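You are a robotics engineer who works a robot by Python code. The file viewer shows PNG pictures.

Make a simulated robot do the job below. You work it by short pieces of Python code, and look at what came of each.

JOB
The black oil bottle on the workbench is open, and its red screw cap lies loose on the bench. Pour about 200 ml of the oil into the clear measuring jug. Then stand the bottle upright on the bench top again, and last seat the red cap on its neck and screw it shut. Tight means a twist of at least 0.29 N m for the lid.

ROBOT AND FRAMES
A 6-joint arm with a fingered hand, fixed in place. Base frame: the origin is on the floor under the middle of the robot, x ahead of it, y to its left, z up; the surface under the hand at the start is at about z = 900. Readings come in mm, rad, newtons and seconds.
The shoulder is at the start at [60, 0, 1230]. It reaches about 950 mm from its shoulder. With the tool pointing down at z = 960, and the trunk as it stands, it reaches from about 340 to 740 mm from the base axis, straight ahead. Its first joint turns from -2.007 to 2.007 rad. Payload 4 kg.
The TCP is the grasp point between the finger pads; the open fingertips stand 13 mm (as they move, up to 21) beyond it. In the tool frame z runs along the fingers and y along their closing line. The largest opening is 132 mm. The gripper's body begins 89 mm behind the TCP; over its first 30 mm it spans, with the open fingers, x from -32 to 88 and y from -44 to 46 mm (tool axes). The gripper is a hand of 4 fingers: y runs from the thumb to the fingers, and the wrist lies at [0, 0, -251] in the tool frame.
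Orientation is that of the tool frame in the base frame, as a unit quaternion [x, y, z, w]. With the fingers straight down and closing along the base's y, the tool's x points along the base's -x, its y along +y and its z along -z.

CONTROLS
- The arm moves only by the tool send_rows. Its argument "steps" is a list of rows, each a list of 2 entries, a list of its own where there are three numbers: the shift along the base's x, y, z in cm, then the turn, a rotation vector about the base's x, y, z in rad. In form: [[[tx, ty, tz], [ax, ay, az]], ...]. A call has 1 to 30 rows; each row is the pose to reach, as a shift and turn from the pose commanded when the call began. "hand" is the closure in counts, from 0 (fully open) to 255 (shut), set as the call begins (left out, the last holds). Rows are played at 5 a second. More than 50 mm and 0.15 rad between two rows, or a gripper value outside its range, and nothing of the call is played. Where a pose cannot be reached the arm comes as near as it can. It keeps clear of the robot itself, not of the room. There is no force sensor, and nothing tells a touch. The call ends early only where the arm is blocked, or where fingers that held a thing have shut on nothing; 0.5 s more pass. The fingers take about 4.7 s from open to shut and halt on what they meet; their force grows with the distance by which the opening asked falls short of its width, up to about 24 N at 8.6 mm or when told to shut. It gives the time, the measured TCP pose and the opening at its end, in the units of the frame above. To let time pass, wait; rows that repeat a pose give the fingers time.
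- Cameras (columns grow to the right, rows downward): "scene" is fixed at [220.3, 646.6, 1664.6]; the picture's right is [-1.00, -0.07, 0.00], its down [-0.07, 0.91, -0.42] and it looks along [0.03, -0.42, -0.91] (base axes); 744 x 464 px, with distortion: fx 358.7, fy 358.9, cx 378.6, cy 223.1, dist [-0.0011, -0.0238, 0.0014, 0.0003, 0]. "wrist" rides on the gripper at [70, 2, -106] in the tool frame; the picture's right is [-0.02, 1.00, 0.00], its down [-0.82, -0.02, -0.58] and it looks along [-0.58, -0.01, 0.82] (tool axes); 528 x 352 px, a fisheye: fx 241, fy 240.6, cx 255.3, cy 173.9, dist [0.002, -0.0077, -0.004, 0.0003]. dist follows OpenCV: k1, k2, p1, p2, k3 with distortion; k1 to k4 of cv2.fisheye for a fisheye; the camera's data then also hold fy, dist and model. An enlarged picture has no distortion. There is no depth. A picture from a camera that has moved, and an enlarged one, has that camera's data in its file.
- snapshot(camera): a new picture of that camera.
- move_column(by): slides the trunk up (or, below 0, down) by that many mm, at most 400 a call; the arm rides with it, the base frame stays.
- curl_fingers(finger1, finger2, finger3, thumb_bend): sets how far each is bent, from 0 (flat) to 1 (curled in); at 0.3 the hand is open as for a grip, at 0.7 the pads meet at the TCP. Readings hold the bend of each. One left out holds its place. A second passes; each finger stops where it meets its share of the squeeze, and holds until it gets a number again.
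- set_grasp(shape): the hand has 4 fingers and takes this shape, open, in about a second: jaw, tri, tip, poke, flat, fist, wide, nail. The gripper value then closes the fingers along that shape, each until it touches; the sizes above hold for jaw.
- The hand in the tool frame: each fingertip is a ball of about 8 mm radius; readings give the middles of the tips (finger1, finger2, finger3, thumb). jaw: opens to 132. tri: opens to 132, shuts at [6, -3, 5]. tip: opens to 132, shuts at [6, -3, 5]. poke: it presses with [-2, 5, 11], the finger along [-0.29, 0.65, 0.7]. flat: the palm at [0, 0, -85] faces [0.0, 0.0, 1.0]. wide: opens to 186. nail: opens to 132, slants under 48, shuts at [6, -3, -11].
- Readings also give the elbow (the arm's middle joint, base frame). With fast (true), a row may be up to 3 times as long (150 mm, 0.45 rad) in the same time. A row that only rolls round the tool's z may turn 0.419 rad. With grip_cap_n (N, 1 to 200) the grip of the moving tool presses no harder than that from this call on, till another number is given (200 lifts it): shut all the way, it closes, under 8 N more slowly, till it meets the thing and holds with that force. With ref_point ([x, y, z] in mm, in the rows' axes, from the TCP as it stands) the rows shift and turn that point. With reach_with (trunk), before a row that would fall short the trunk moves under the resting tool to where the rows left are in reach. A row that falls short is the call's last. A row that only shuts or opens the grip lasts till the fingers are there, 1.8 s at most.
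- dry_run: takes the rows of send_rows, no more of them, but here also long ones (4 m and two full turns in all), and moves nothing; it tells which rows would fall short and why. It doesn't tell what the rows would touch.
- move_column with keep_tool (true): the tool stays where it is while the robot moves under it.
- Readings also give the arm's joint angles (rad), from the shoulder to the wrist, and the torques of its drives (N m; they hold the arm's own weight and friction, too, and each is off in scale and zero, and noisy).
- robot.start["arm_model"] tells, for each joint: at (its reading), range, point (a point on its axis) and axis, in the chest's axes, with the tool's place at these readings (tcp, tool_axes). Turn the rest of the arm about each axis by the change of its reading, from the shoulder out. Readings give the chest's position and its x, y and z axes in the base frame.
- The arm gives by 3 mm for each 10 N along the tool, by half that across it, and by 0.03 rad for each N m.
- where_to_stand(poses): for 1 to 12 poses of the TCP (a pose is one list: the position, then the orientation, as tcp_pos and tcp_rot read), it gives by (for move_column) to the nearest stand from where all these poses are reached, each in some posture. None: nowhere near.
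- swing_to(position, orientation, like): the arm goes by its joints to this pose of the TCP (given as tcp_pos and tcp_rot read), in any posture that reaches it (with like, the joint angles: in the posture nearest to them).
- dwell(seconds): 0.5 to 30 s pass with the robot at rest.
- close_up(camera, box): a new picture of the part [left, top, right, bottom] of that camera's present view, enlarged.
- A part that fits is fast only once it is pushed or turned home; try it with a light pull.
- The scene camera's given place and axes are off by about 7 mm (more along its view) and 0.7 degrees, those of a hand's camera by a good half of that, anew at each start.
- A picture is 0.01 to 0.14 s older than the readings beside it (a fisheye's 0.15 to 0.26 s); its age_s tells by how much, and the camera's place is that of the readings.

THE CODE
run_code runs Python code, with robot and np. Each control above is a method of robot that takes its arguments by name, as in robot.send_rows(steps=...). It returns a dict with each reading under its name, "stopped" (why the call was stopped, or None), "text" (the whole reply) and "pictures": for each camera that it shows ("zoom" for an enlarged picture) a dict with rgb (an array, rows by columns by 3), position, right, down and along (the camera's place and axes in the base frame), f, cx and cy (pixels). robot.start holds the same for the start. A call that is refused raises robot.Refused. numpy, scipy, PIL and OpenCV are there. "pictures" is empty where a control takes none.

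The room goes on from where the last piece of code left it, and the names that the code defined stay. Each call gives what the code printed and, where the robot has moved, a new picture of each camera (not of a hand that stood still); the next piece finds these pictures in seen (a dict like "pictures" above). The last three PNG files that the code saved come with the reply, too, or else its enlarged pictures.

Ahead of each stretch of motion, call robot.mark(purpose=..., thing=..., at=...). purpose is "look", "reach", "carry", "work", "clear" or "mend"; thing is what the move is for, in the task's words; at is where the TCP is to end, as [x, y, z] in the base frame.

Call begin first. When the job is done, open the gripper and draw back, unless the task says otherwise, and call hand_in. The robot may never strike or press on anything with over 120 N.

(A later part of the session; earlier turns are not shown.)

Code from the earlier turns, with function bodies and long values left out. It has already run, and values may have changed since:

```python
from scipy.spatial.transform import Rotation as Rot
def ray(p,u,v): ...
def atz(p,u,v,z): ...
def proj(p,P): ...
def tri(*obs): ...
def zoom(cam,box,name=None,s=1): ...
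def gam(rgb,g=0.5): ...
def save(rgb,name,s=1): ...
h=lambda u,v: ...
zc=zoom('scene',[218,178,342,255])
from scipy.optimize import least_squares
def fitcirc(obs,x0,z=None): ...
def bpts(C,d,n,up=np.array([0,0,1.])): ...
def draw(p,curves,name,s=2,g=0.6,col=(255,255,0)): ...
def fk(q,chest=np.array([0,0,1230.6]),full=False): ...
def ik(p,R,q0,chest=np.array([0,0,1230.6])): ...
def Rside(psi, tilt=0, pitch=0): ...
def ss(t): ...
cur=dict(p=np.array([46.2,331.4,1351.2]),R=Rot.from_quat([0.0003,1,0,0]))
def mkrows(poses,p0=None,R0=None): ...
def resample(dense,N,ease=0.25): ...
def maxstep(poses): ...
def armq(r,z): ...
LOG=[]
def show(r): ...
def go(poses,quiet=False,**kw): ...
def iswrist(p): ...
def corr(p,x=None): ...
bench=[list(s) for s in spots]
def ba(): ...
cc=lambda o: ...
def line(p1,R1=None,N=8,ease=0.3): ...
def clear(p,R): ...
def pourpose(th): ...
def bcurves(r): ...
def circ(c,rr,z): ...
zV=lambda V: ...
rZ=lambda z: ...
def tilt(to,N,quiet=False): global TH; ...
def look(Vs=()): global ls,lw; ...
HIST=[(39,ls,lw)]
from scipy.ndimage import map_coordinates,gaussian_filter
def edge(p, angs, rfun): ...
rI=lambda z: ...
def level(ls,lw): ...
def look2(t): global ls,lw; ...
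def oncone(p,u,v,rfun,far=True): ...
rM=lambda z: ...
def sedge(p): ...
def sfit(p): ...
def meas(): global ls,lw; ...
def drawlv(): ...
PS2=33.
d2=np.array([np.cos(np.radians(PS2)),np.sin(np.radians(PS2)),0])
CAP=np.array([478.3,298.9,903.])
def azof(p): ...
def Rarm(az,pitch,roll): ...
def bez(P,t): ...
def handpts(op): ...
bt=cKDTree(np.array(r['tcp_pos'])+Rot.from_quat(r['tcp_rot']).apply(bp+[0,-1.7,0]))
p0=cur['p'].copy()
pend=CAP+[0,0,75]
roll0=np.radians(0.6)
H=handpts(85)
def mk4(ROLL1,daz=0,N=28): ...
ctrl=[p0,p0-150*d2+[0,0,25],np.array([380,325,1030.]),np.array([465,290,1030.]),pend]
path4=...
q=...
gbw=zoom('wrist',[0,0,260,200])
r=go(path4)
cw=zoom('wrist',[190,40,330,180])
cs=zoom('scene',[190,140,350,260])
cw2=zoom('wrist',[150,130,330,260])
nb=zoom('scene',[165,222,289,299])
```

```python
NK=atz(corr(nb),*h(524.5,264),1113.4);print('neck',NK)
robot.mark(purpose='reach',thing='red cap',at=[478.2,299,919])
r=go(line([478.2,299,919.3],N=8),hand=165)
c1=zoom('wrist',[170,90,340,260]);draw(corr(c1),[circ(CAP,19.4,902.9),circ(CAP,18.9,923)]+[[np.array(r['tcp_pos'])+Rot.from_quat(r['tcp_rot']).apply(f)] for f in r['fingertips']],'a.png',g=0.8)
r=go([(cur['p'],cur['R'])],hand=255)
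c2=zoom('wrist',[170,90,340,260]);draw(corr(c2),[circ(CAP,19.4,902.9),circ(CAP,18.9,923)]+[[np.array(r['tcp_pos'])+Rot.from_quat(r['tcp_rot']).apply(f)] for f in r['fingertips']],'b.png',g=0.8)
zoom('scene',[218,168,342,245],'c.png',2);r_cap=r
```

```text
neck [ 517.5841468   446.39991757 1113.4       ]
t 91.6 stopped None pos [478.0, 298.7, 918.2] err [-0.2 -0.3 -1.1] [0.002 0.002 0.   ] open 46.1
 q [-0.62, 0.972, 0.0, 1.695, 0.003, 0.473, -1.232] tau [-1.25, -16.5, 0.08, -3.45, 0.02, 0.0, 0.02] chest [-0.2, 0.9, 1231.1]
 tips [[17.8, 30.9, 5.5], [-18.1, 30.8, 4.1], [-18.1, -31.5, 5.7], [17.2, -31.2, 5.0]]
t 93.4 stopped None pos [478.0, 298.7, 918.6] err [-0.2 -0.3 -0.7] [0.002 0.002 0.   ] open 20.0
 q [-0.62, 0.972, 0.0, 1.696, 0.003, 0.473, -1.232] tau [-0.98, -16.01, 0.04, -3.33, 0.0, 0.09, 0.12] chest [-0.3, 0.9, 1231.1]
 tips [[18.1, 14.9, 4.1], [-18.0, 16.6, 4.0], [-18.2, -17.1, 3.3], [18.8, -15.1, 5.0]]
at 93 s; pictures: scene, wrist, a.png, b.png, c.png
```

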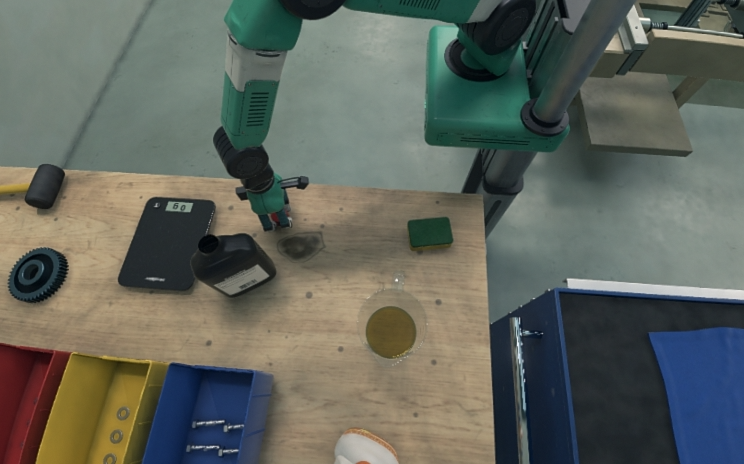

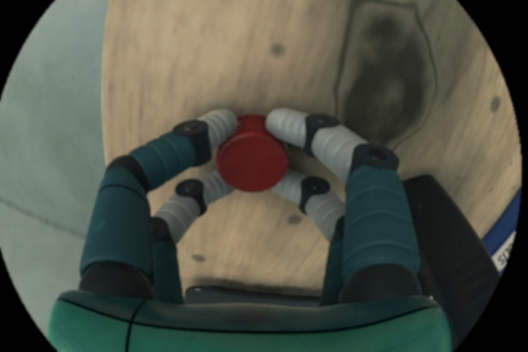

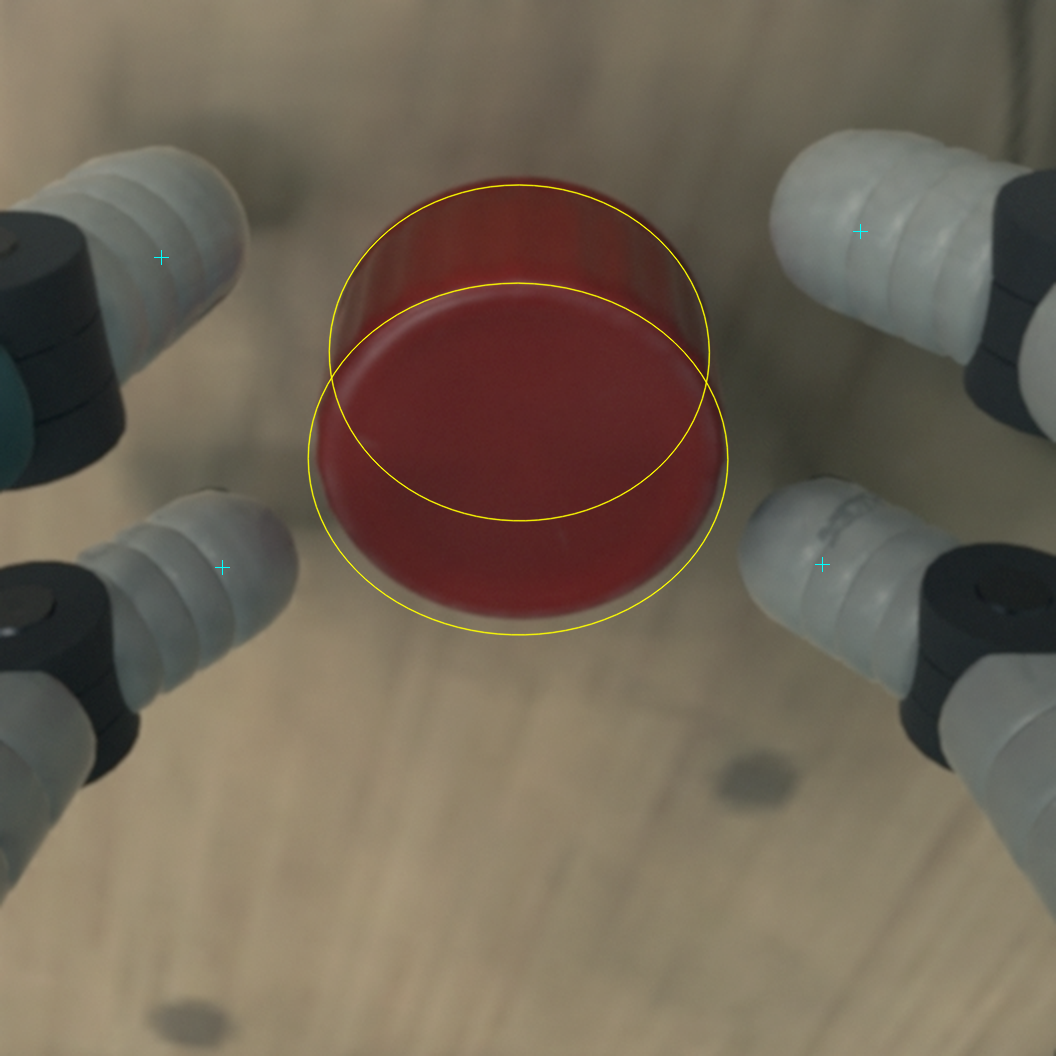

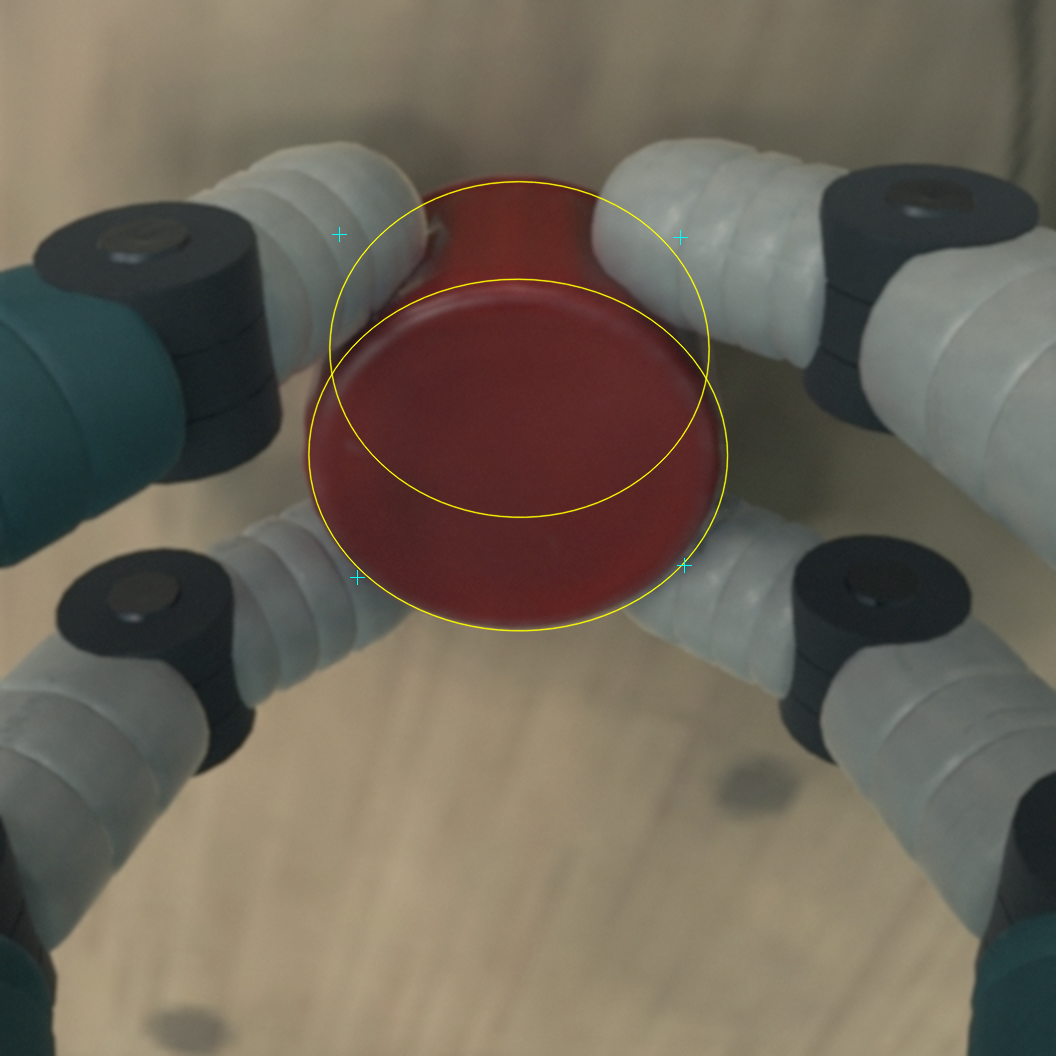

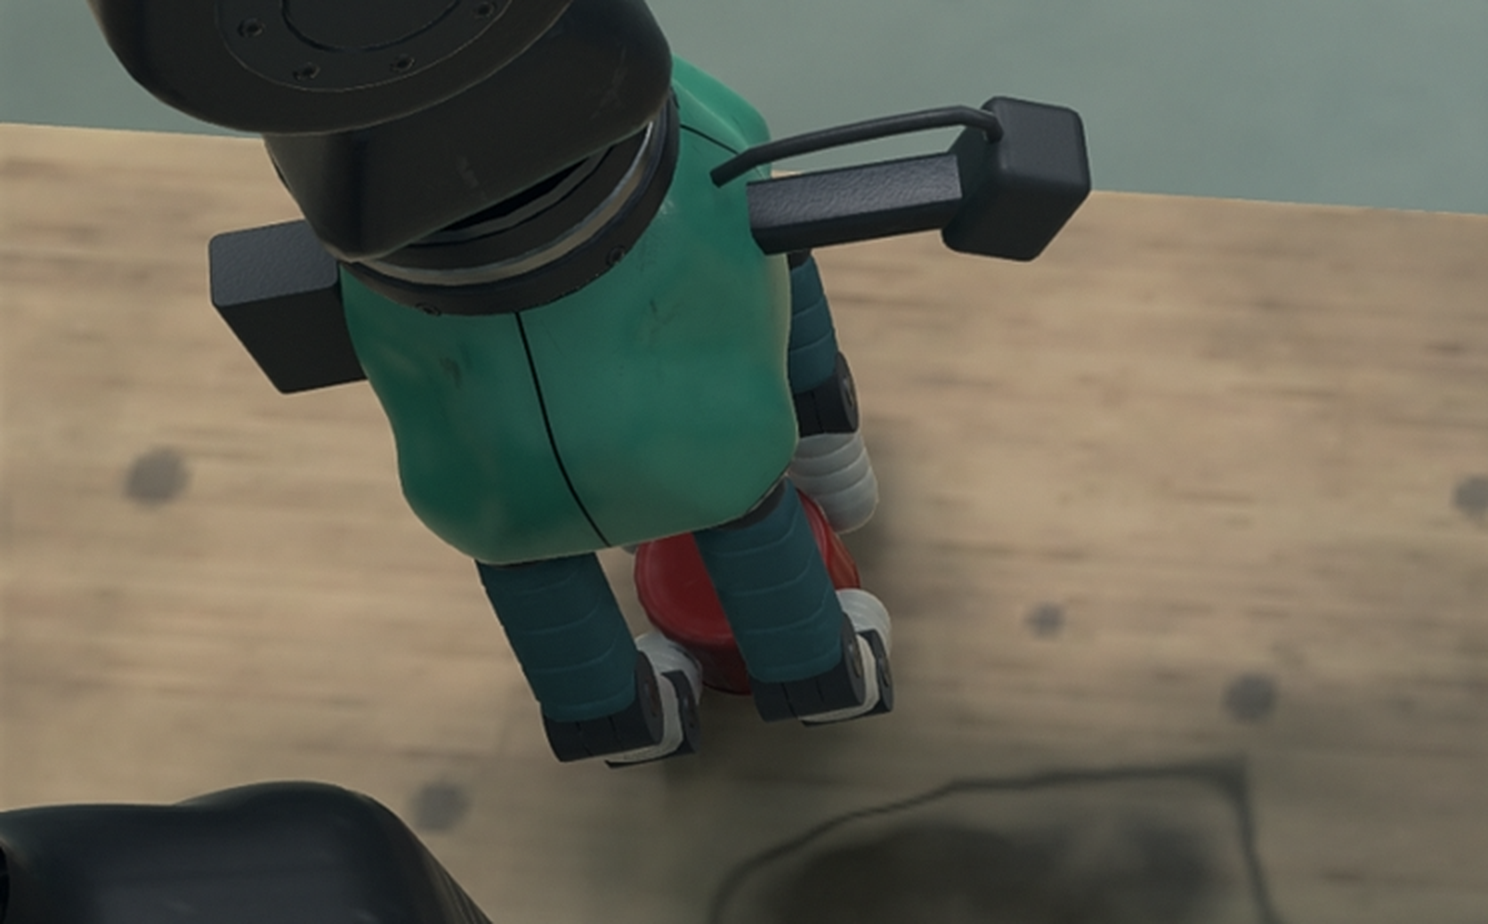

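```python
p0=cur['p'].copy();pe=np.array([NK[0],NK[1],1150.])
ctrl=[p0,p0+[0,0,200],np.array([505,400,1215.]),pe]
ROLL2=-2.9-np.pi/2
dense=[(bez(ctrl,t),Rarm(azof(p0)+(azof(pe)-azof(p0))*t,90,-2.8+(ROLL2+2.8)*t)) for t in np.linspace(0,1,101)]
path5=resample(dense,19,0.22);print(maxstep(path5))
q=np.array(r['joint angles']);H=np.vstack([handpts(22),[[-68,y,z] for y in(-20,20) for z in(-140,-85)]])
cl=[]
for p,R in path5:
    q,ok=ik(p,R,q);cl.append((bt.query(p+R.apply(H))[0].min().round(),bool(ok)))
print(cl,q.round(2))
dr=robot.dry_run(steps=mkrows(path5))['text'];print(dr)
assert dr.startswith('every row') and min(c[0] for c in cl)>15
robot.mark(purpose='carry',thing='red cap',at=[NK[0],NK[1],1115])
r=go(path5)
def capc(r,off=(0.3,-0.5)):
    R=Rot.from_quat(r['tcp_rot']);T=np.array(r['tcp_pos'])
    return [T+R.apply(circ(off,19.4,15.3)),T+R.apply(circ(off,18.9,-4.3))]
n1=zoom('wrist',[180,70,330,220]);draw(corr(n1),[circ(NK,16.6,1113.4)]+capc(r),'a.png',g=0.6)
n1s=zoom('scene',[150,200,274,277]);draw(corr(n1s),[circ(NK,16.6,1113.4)]+capc(r),'b.png',g=0.6)
```

```text
(np.float64(30.6), 0.135)
[(np.float64(40.0), True), (np.float64(39.0), True), (np.float64(38.0), True), (np.float64(36.0), True), (np.float64(33.0), True), (np.float64(38.0), True), (np.float64(37.0), True), (np.float64(37.0), True), (np.float64(41.0), True), (np.float64(49.0), True), (np.float64(42.0), True), (np.float64(39.0), True), (np.float64(42.0), True), (np.float64(45.0), True), (np.float64(42.0), True), (np.float64(36.0), True), (np.float64(30.0), True), (np.float64(26.0), True), (np.float64(24.0), True)] [-0.77  0.95  0.    0.84  0.    1.36 -2.9 ]
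every row is in reach
fingertips at the last pose, as now bent (base frame): [[514.0, 423.0, 1146.0], [494.0, 453.0, 1145.0], [523.0, 470.0, 1146.0], [540.0, 437.0, 1146.0]]
t 97.7 stopped None pos [516.4, 445.9, 1148.9] err [-1.2 -0.5 -1.1] [-0.002  0.004 -0.001] open 18.9
 q [-0.773, 0.944, 0.0, 0.843, 0.0, 1.358, -2.901] tau [-0.94, -18.67, 0.28, -5.81, -0.03, -0.03, 0.19] chest [-0.2, 1.0, 1231.1]
 tips [[18.1, 14.9, 4.1], [-18.0, 16.6, 4.0], [-18.2, -17.1, 3.3], [18.8, -15.1, 5.0]]
at 98 s; pictures: scene, wrist, a.png, b.png
```

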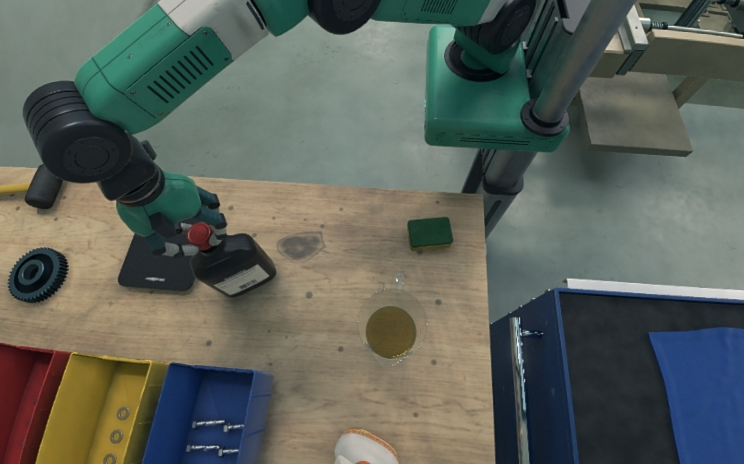

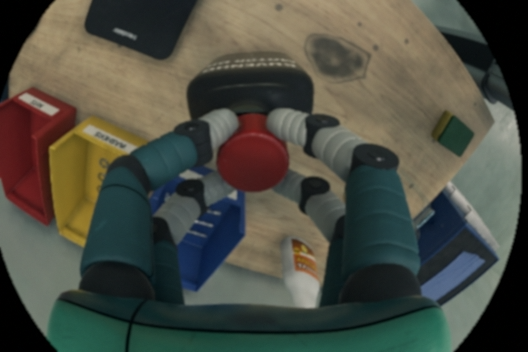

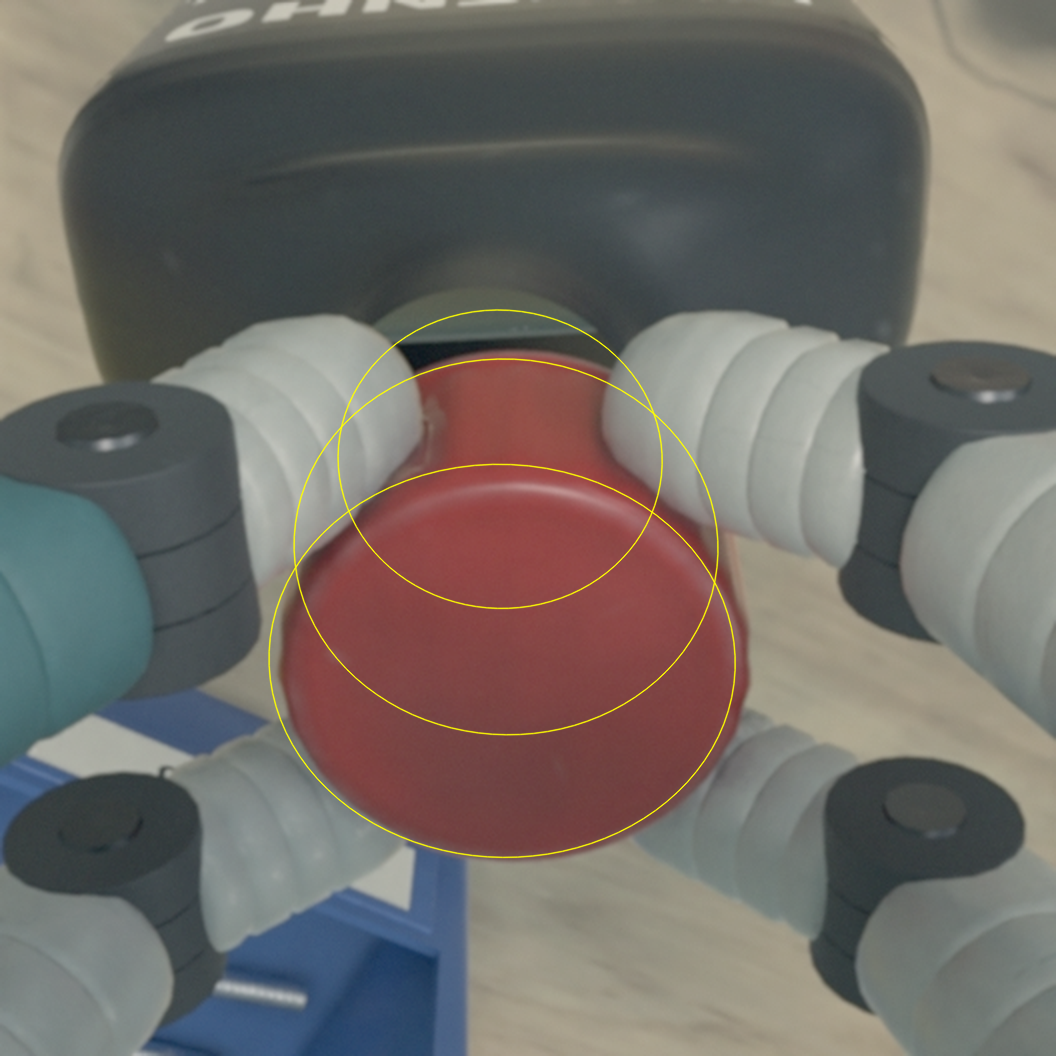

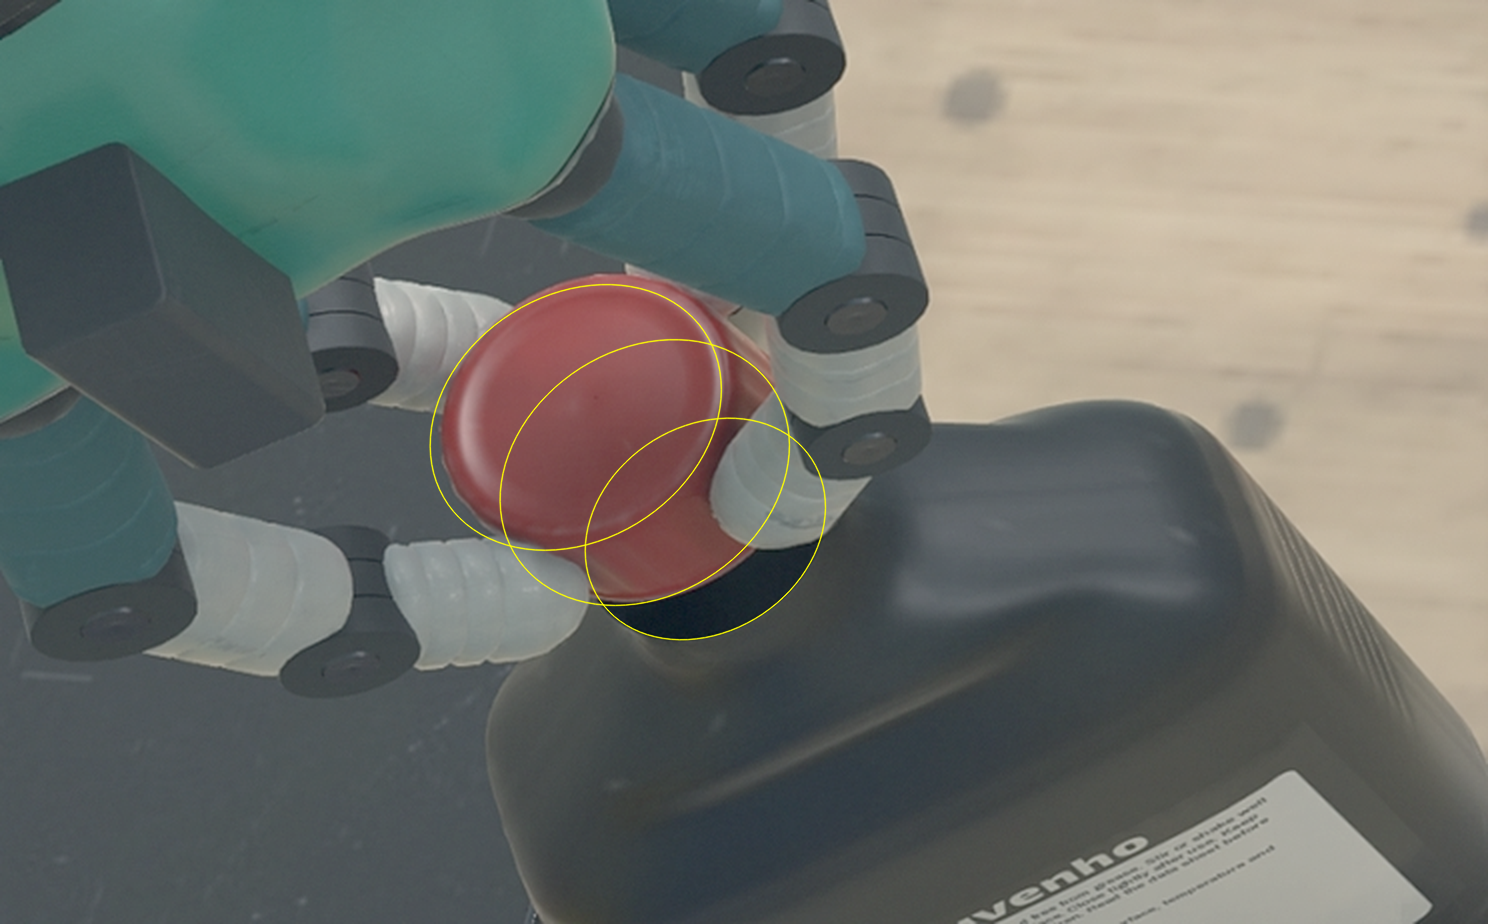

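```python
def fitc(obs,x0,rad=None):
    def res(x):
        o=[np.linalg.norm(atz(corr(p),*h(u,v),x[3])[:2]-x[:2])-x[2] for p,pts in obs for u,v in pts]
        return o+([] if rad is None else [(x[2]-rad)*2])
    s=least_squares(res,x0);return s.x.round(2),np.abs(s.fun).max().round(2)
nk=fitc([(nb,[(401,288),(550,150),(647,240),(500,378),(440,190),(605,335),(620,175),(430,352)]),(n1,[(485,287),(382,330),(597,331),(430,299),(545,299)])],[517,446,16.6,1113]);print('neck',nk)
ct=fitc([(n1s,[(441,435),(612,274),(500,322),(462,500),(733,385)]),(n1,[(281,660),(748,660),(515,859),(345,795),(680,800)])],[517,446,18.9,1153]);print('cap top',ct)
cb=fitc([(n1s,[(630,599),(700,584),(750,551),(595,596)]),(n1,[(510,351),(425,372),(605,370)])],[517,446,19.4,1133],19.4);print('cap bot',cb)
print(r['tcp_pos'])
save(gam(n1['rgb'][110:230,160:350],0.5),'a.png',6)
```

```text
neck (array([ 518.49,  445.74,   17.13, 1112.31]), np.float64(0.61))
cap top (array([ 515.89,  444.98,   18.97, 1153.41]), np.float64(0.5))
cap bot (array([ 515.72,  444.84,   19.37, 1132.85]), np.float64(0.24))
[516.4, 445.9, 1148.9]
at 98 s; pictures: a.png
```

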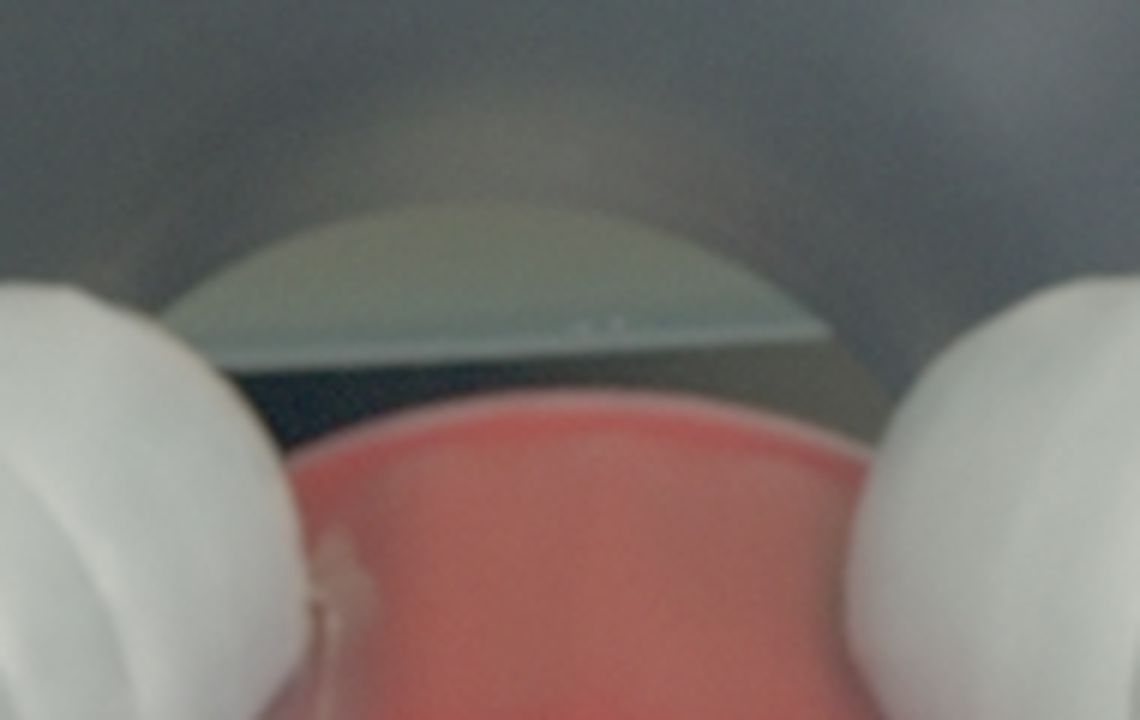

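```python
NK=np.array([518.5,445.75,1112.3])
r=go(line([519.5,446.9,1132],N=5))
def view(zb_):
    global n2w,n2s
    n2w=zoom('wrist',[180,70,330,220]);n2s=zoom('scene',[160,215,284,292])
    cs_=[circ(NK,19.4,zb_),circ(NK,18.95,zb_+20.5)]
    draw(corr(n2w),cs_,'a.png',g=0.6);draw(corr(n2s),cs_,'b.png',g=0.6)
view(r['tcp_pos'][2]-16.05)
```

```text
t 99.3 stopped None pos [518.4, 446.3, 1137.6] err [-1.1 -0.6  5.6] [ 0.002 -0.004 -0.001] open 19.6
 q [-0.773, 0.955, 0.0, 0.862, 0.0, 1.321, -2.899] tau [-0.9, -13.13, 0.66, -3.02, -0.1, -0.41, 0.12] chest [-0.2, -1.8, 1231.4]
 tips [[17.7, 16.7, 3.4], [-18.0, 16.6, 4.0], [-18.1, -15.9, 3.8], [18.8, -12.8, 2.8]]
at 99 s; pictures: scene, wrist, a.png, b.png
```

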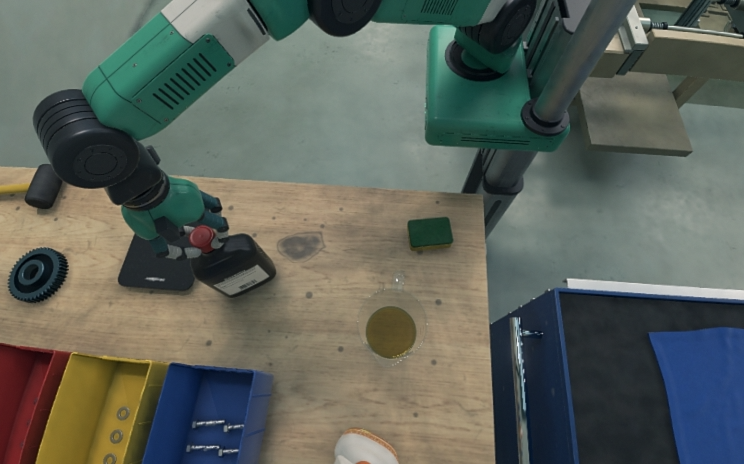

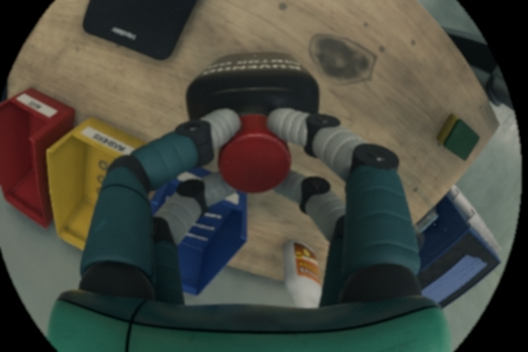

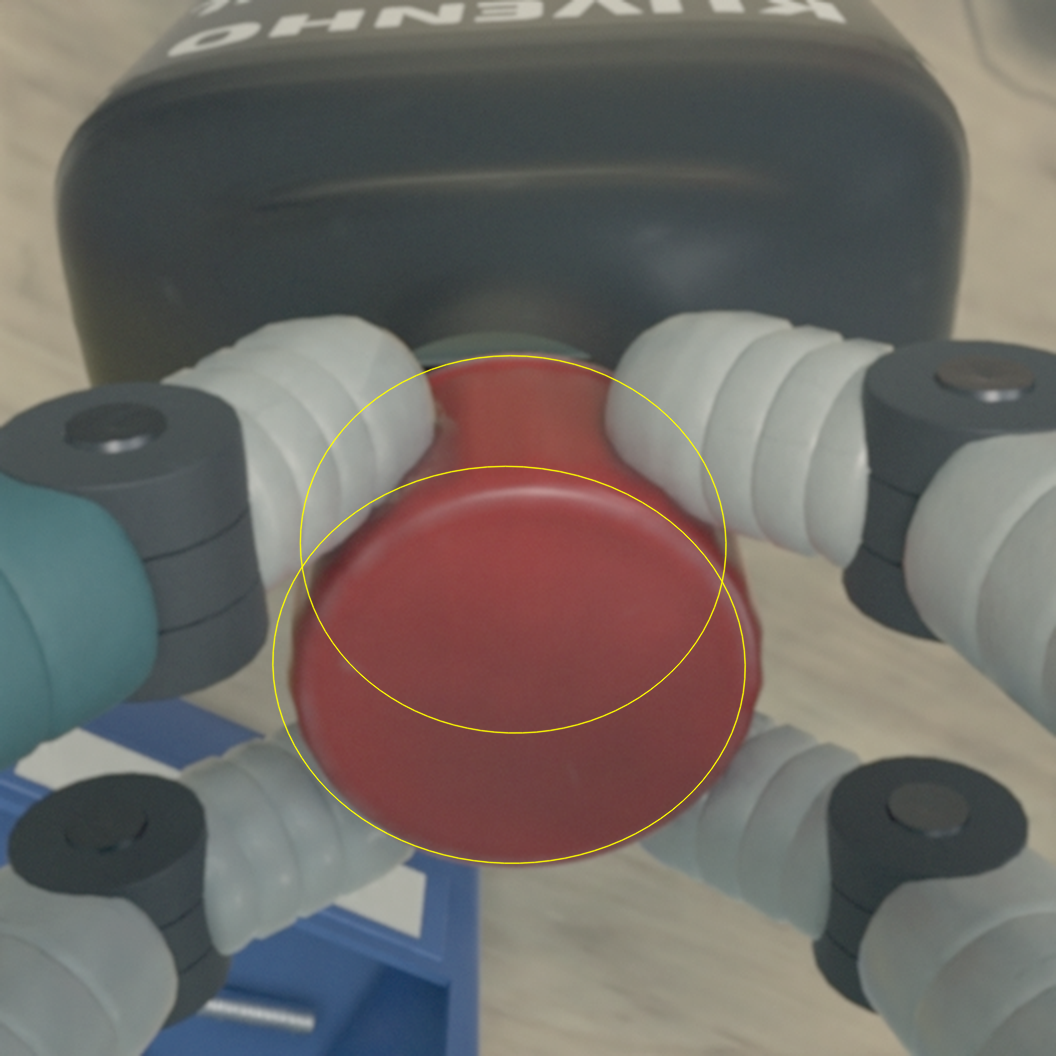

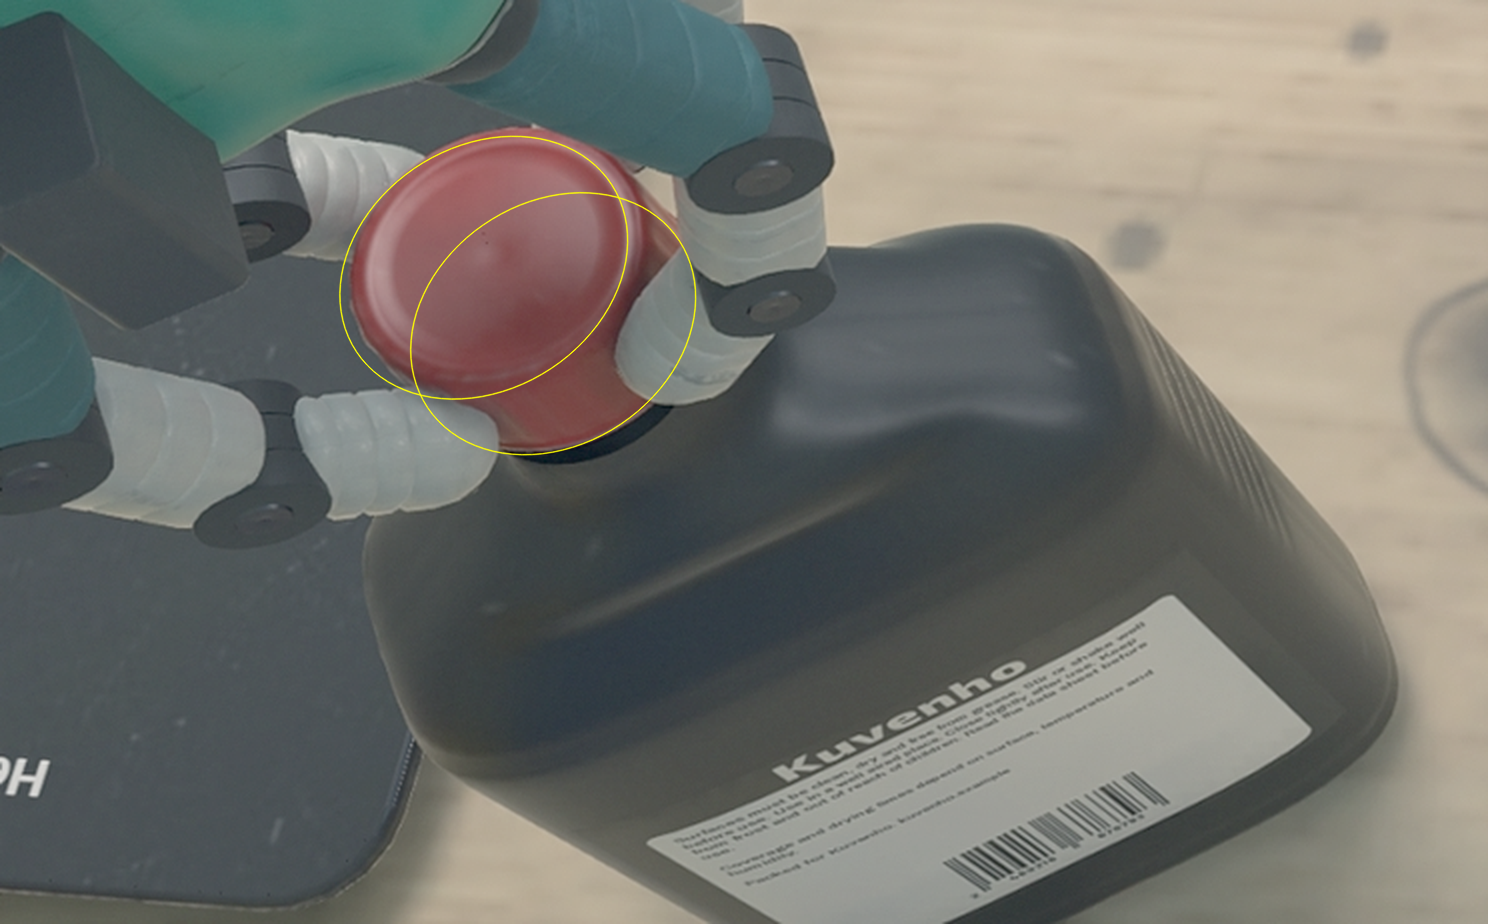

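```python
def rededge(p,c,rad,z,angs):
    q=corr(p);im=p['rgb'].astype(float);Y=gaussian_filter((im[...,0]-(im[...,1]+im[...,2])/2),0.7);pts=[]
    for a in np.radians(angs):
        rr=np.arange(rad-3.5,rad+3.5,0.02);uv=proj(q,np.stack([c[0]+rr*np.cos(a),c[1]+rr*np.sin(a),np.full(len(rr),z)],1))
        y=map_coordinates(Y,[uv[:,1],uv[:,0]],order=1);lo=y[-25:].mean();k=np.where(y>lo+14)[0]
        if len(k)==0 or lo>28: continue
        k=k[-1];g=-np.gradient(gaussian_filter(y,3));a0=max(k-25,0);k=a0+g[a0:k+15].argmax();pts.append(((uv[k,0]+.5)*2-.5,(uv[k,1]+.5)*2-.5))
    return pts
def capfit(ps,pw,c,zb_):
    aw=np.degrees(np.arctan2(*(corr(pw)['position'][:2]-c[:2])[::-1]))
    top=[(ps,rededge(ps,c,18.95,zb_+20.5,np.arange(-85,45,8))),(pw,rededge(pw,c,18.95,zb_+20.5,aw+180+np.arange(-95,96,8)))]
    bot=[(ps,rededge(ps,c,19.4,zb_,np.arange(95,145,6))),(pw,rededge(pw,c,19.4,zb_,aw+np.arange(-18,19,4)))]
    out=[]
    for obs,rad,z in((top,18.95,zb_+20.5),(bot,19.4,zb_)):
        s=least_squares(lambda x:[np.linalg.norm(atz(corr(p),*h(u,v),x[2])[:2]-x[:2])-rad for p,pts in obs for u,v in pts],[c[0],c[1],z],loss='soft_l1',f_scale=0.2)
        out.append(s.x);print(s.x.round(2),np.median(np.abs(s.fun)).round(2),len(s.fun),end=' | ')
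    print();return out
capfit(n1s,n1,np.array([515.8,444.9]),1132.9)
capfit(n2s,n2w,np.array([517.3,445]),1121.6)
nk2=fitc([(nb,[(401,288),(550,150),(647,240),(500,378),(440,190),(605,335),(620,175),(430,352)]),(n2w,[(500,331),(418,349),(590,355)])],[517,446,16.6,1113]);print('neck',nk2)
# has the bottle moved?
print(atz(corr(nb),*h(1115,505),1014),atz(corr(n2s),*h(1174,593),1014),atz(corr(nb),*h(587,754),1014),atz(corr(n2s),*h(644,842),1014))
# where did the oil leave the neck in the pour?
rr_=[x for x in LOG if abs(x['time']-53.0)<0.05][0];Rp=Rot.from_quat(rr_['tcp_rot']);Tp=np.array(rr_['tcp_pos'])
for uv in [(553,335),(640,345)]: print(Rp.inv().apply(atz(corr(HIST[3][1]),*h(*uv),1083)-Tp).round(1))
```

```text
[ 516.03  445.11 1153.77] 0.2 41 | [ 515.67  444.89 1132.9 ] 0.11 19 | 
[ 517.53  444.92 1142.65] 0.18 41 | [ 517.34  445.04 1121.65] 0.1 19 | 
neck (array([ 518.99,  445.42,   17.18, 1111.39]), np.float64(0.57))
[ 466.16684263  445.82595323 1014.        ] [ 466.11165425  446.58831808 1014.        ] [ 540.306488    491.94868412 1014.        ] [ 540.58801832  492.72925405 1014.        ]
[120.  -20.7   4. ]
[131.5 -22.3   2.5]
at 99 s; pictures: none, as the robot has not moved
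```

```python
robot.mark(purpose='mend',thing='red cap',at=[520.7,447.6,1140.5])
R_=cur['R']
r=go([(np.array(p),R_) for p in ([519.5,446.9,1136.5],[519.8,447.1,1140],[520.7,447.6,1140.8])])
view(r['tcp_pos'][2]-15.9)
capfit(n2s,n2w,NK[:2],r['tcp_pos'][2]-15.9)
```

```text
t 100.4 stopped None pos [520.0, 446.5, 1140.2] err [-0.7 -1.1 -0.6] [-0.001  0.003 -0.001] open 18.5
 q [-0.77, 0.963, 0.0, 0.833, 0.0, 1.347, -2.902] tau [-0.94, -18.1, 0.25, -6.06, -0.02, 0.12, 0.08] chest [0.6, 0.2, 1230.3]
 tips [[17.7, 16.7, 3.4], [-18.0, 16.6, 4.0], [-17.7, -16.6, 3.6], [18.7, -13.3, 3.3]]
[ 519.1   446.24 1146.05] 0.18 41 | [ 518.86  446.14 1125.23] 0.07 19 |
at 100 s; pictures: scene, wrist, a.png, b.png
```

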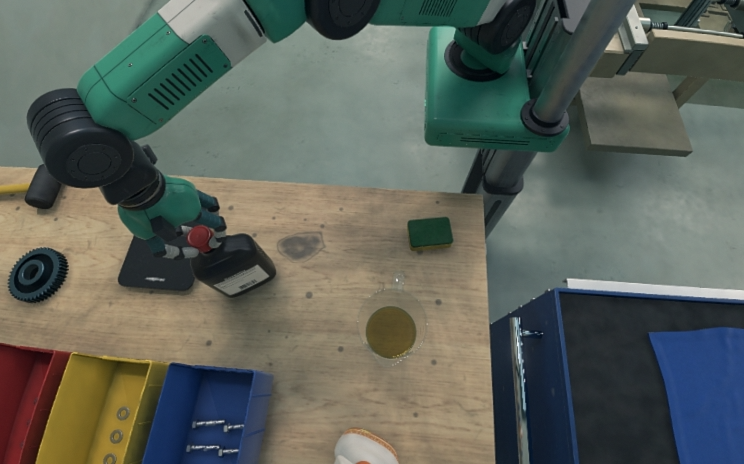

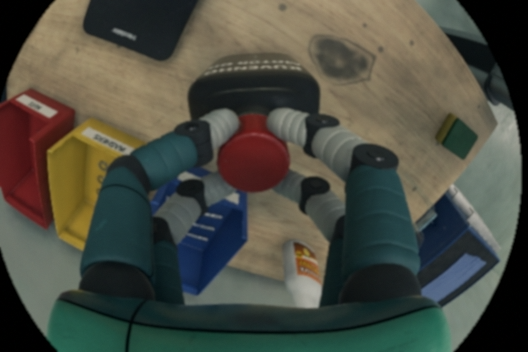

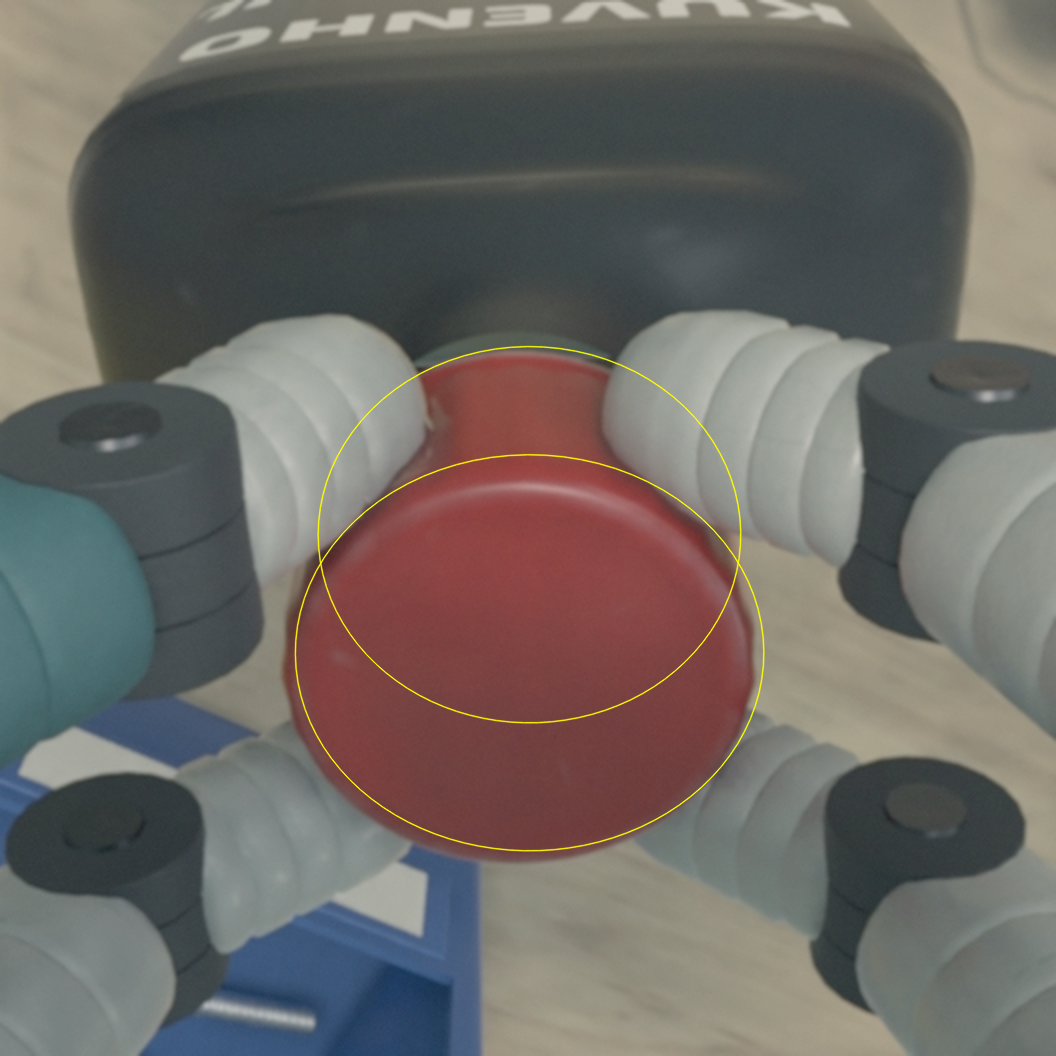

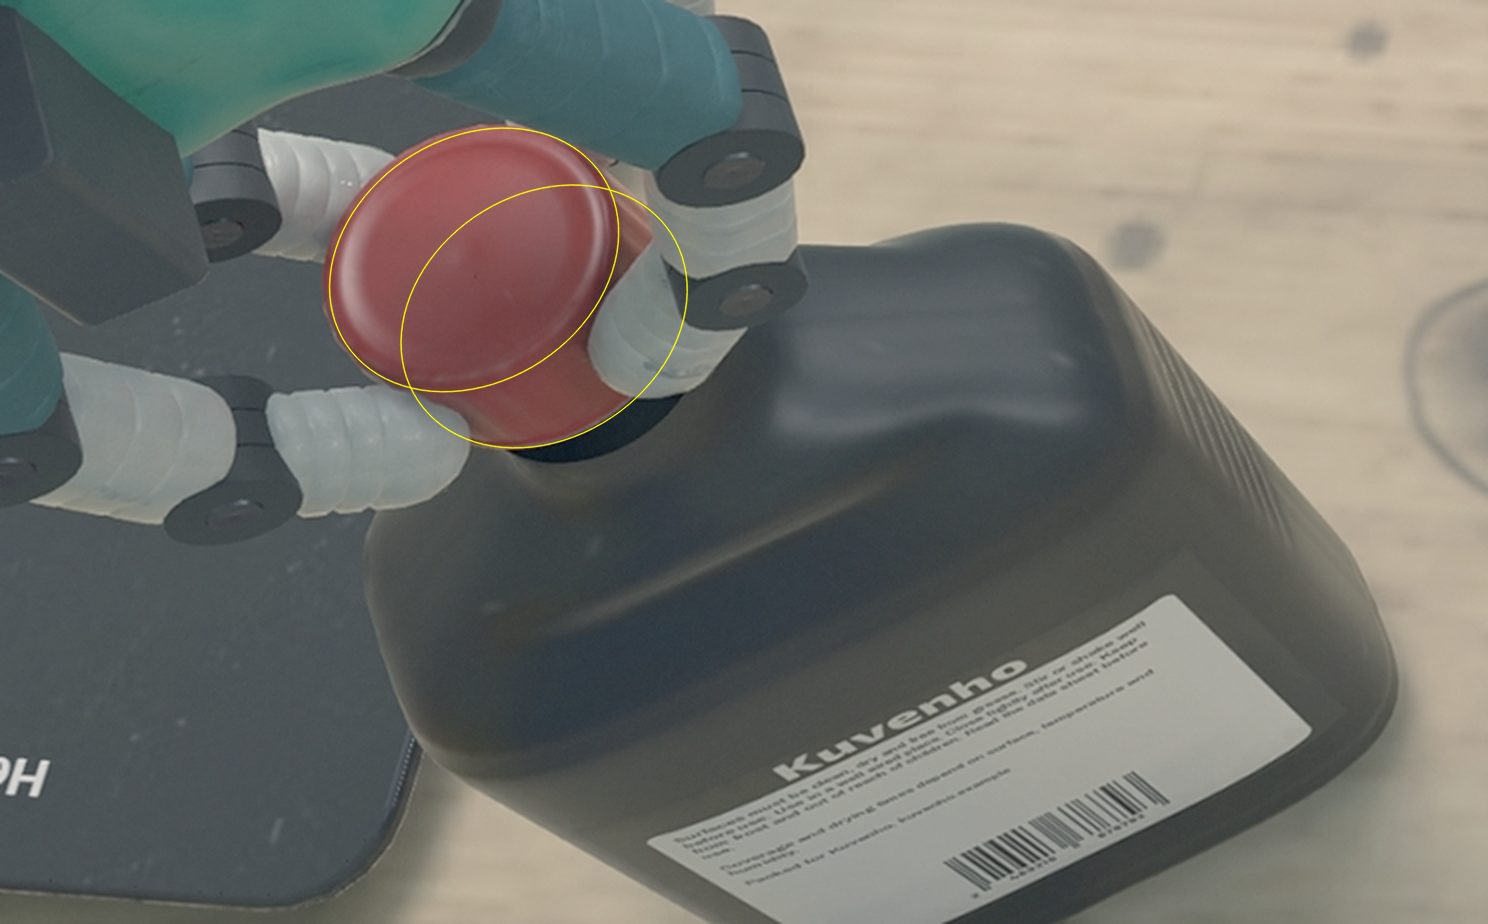

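```python
robot.mark(purpose='carry',thing='red cap',at=[520.5,447.2,1130])
r=go([(np.array(p),R_) for p in ([520.5,447.2,1138.8],[520.5,447.2,1136.6],[520.5,447.2,1134.5])])
view(r['tcp_pos'][2]-15.5)
capfit(n2s,n2w,NK[:2],r['tcp_pos'][2]-15.5)
```

```text
t 101.6 stopped None pos [520.1, 446.5, 1134.0] err [-0.4 -0.7 -0.5] [-0.001  0.003 -0.001] open 18.5
 q [-0.77, 0.963, 0.0, 0.852, 0.0, 1.328, -2.902] tau [-1.26, -18.27, 0.22, -5.83, -0.04, -0.03, 0.13] chest [0.6, 0.2, 1230.3]
 tips [[17.5, 15.2, 4.1], [-18.0, 16.6, 4.0], [-17.7, -16.6, 3.6], [18.3, -15.2, 5.6]]
[ 520.92  446.28 1138.17] 0.19 41 | [ 520.11  445.48 1117.54] 0.16 19 |
at 102 s; pictures: scene, wrist, a.png, b.png
```

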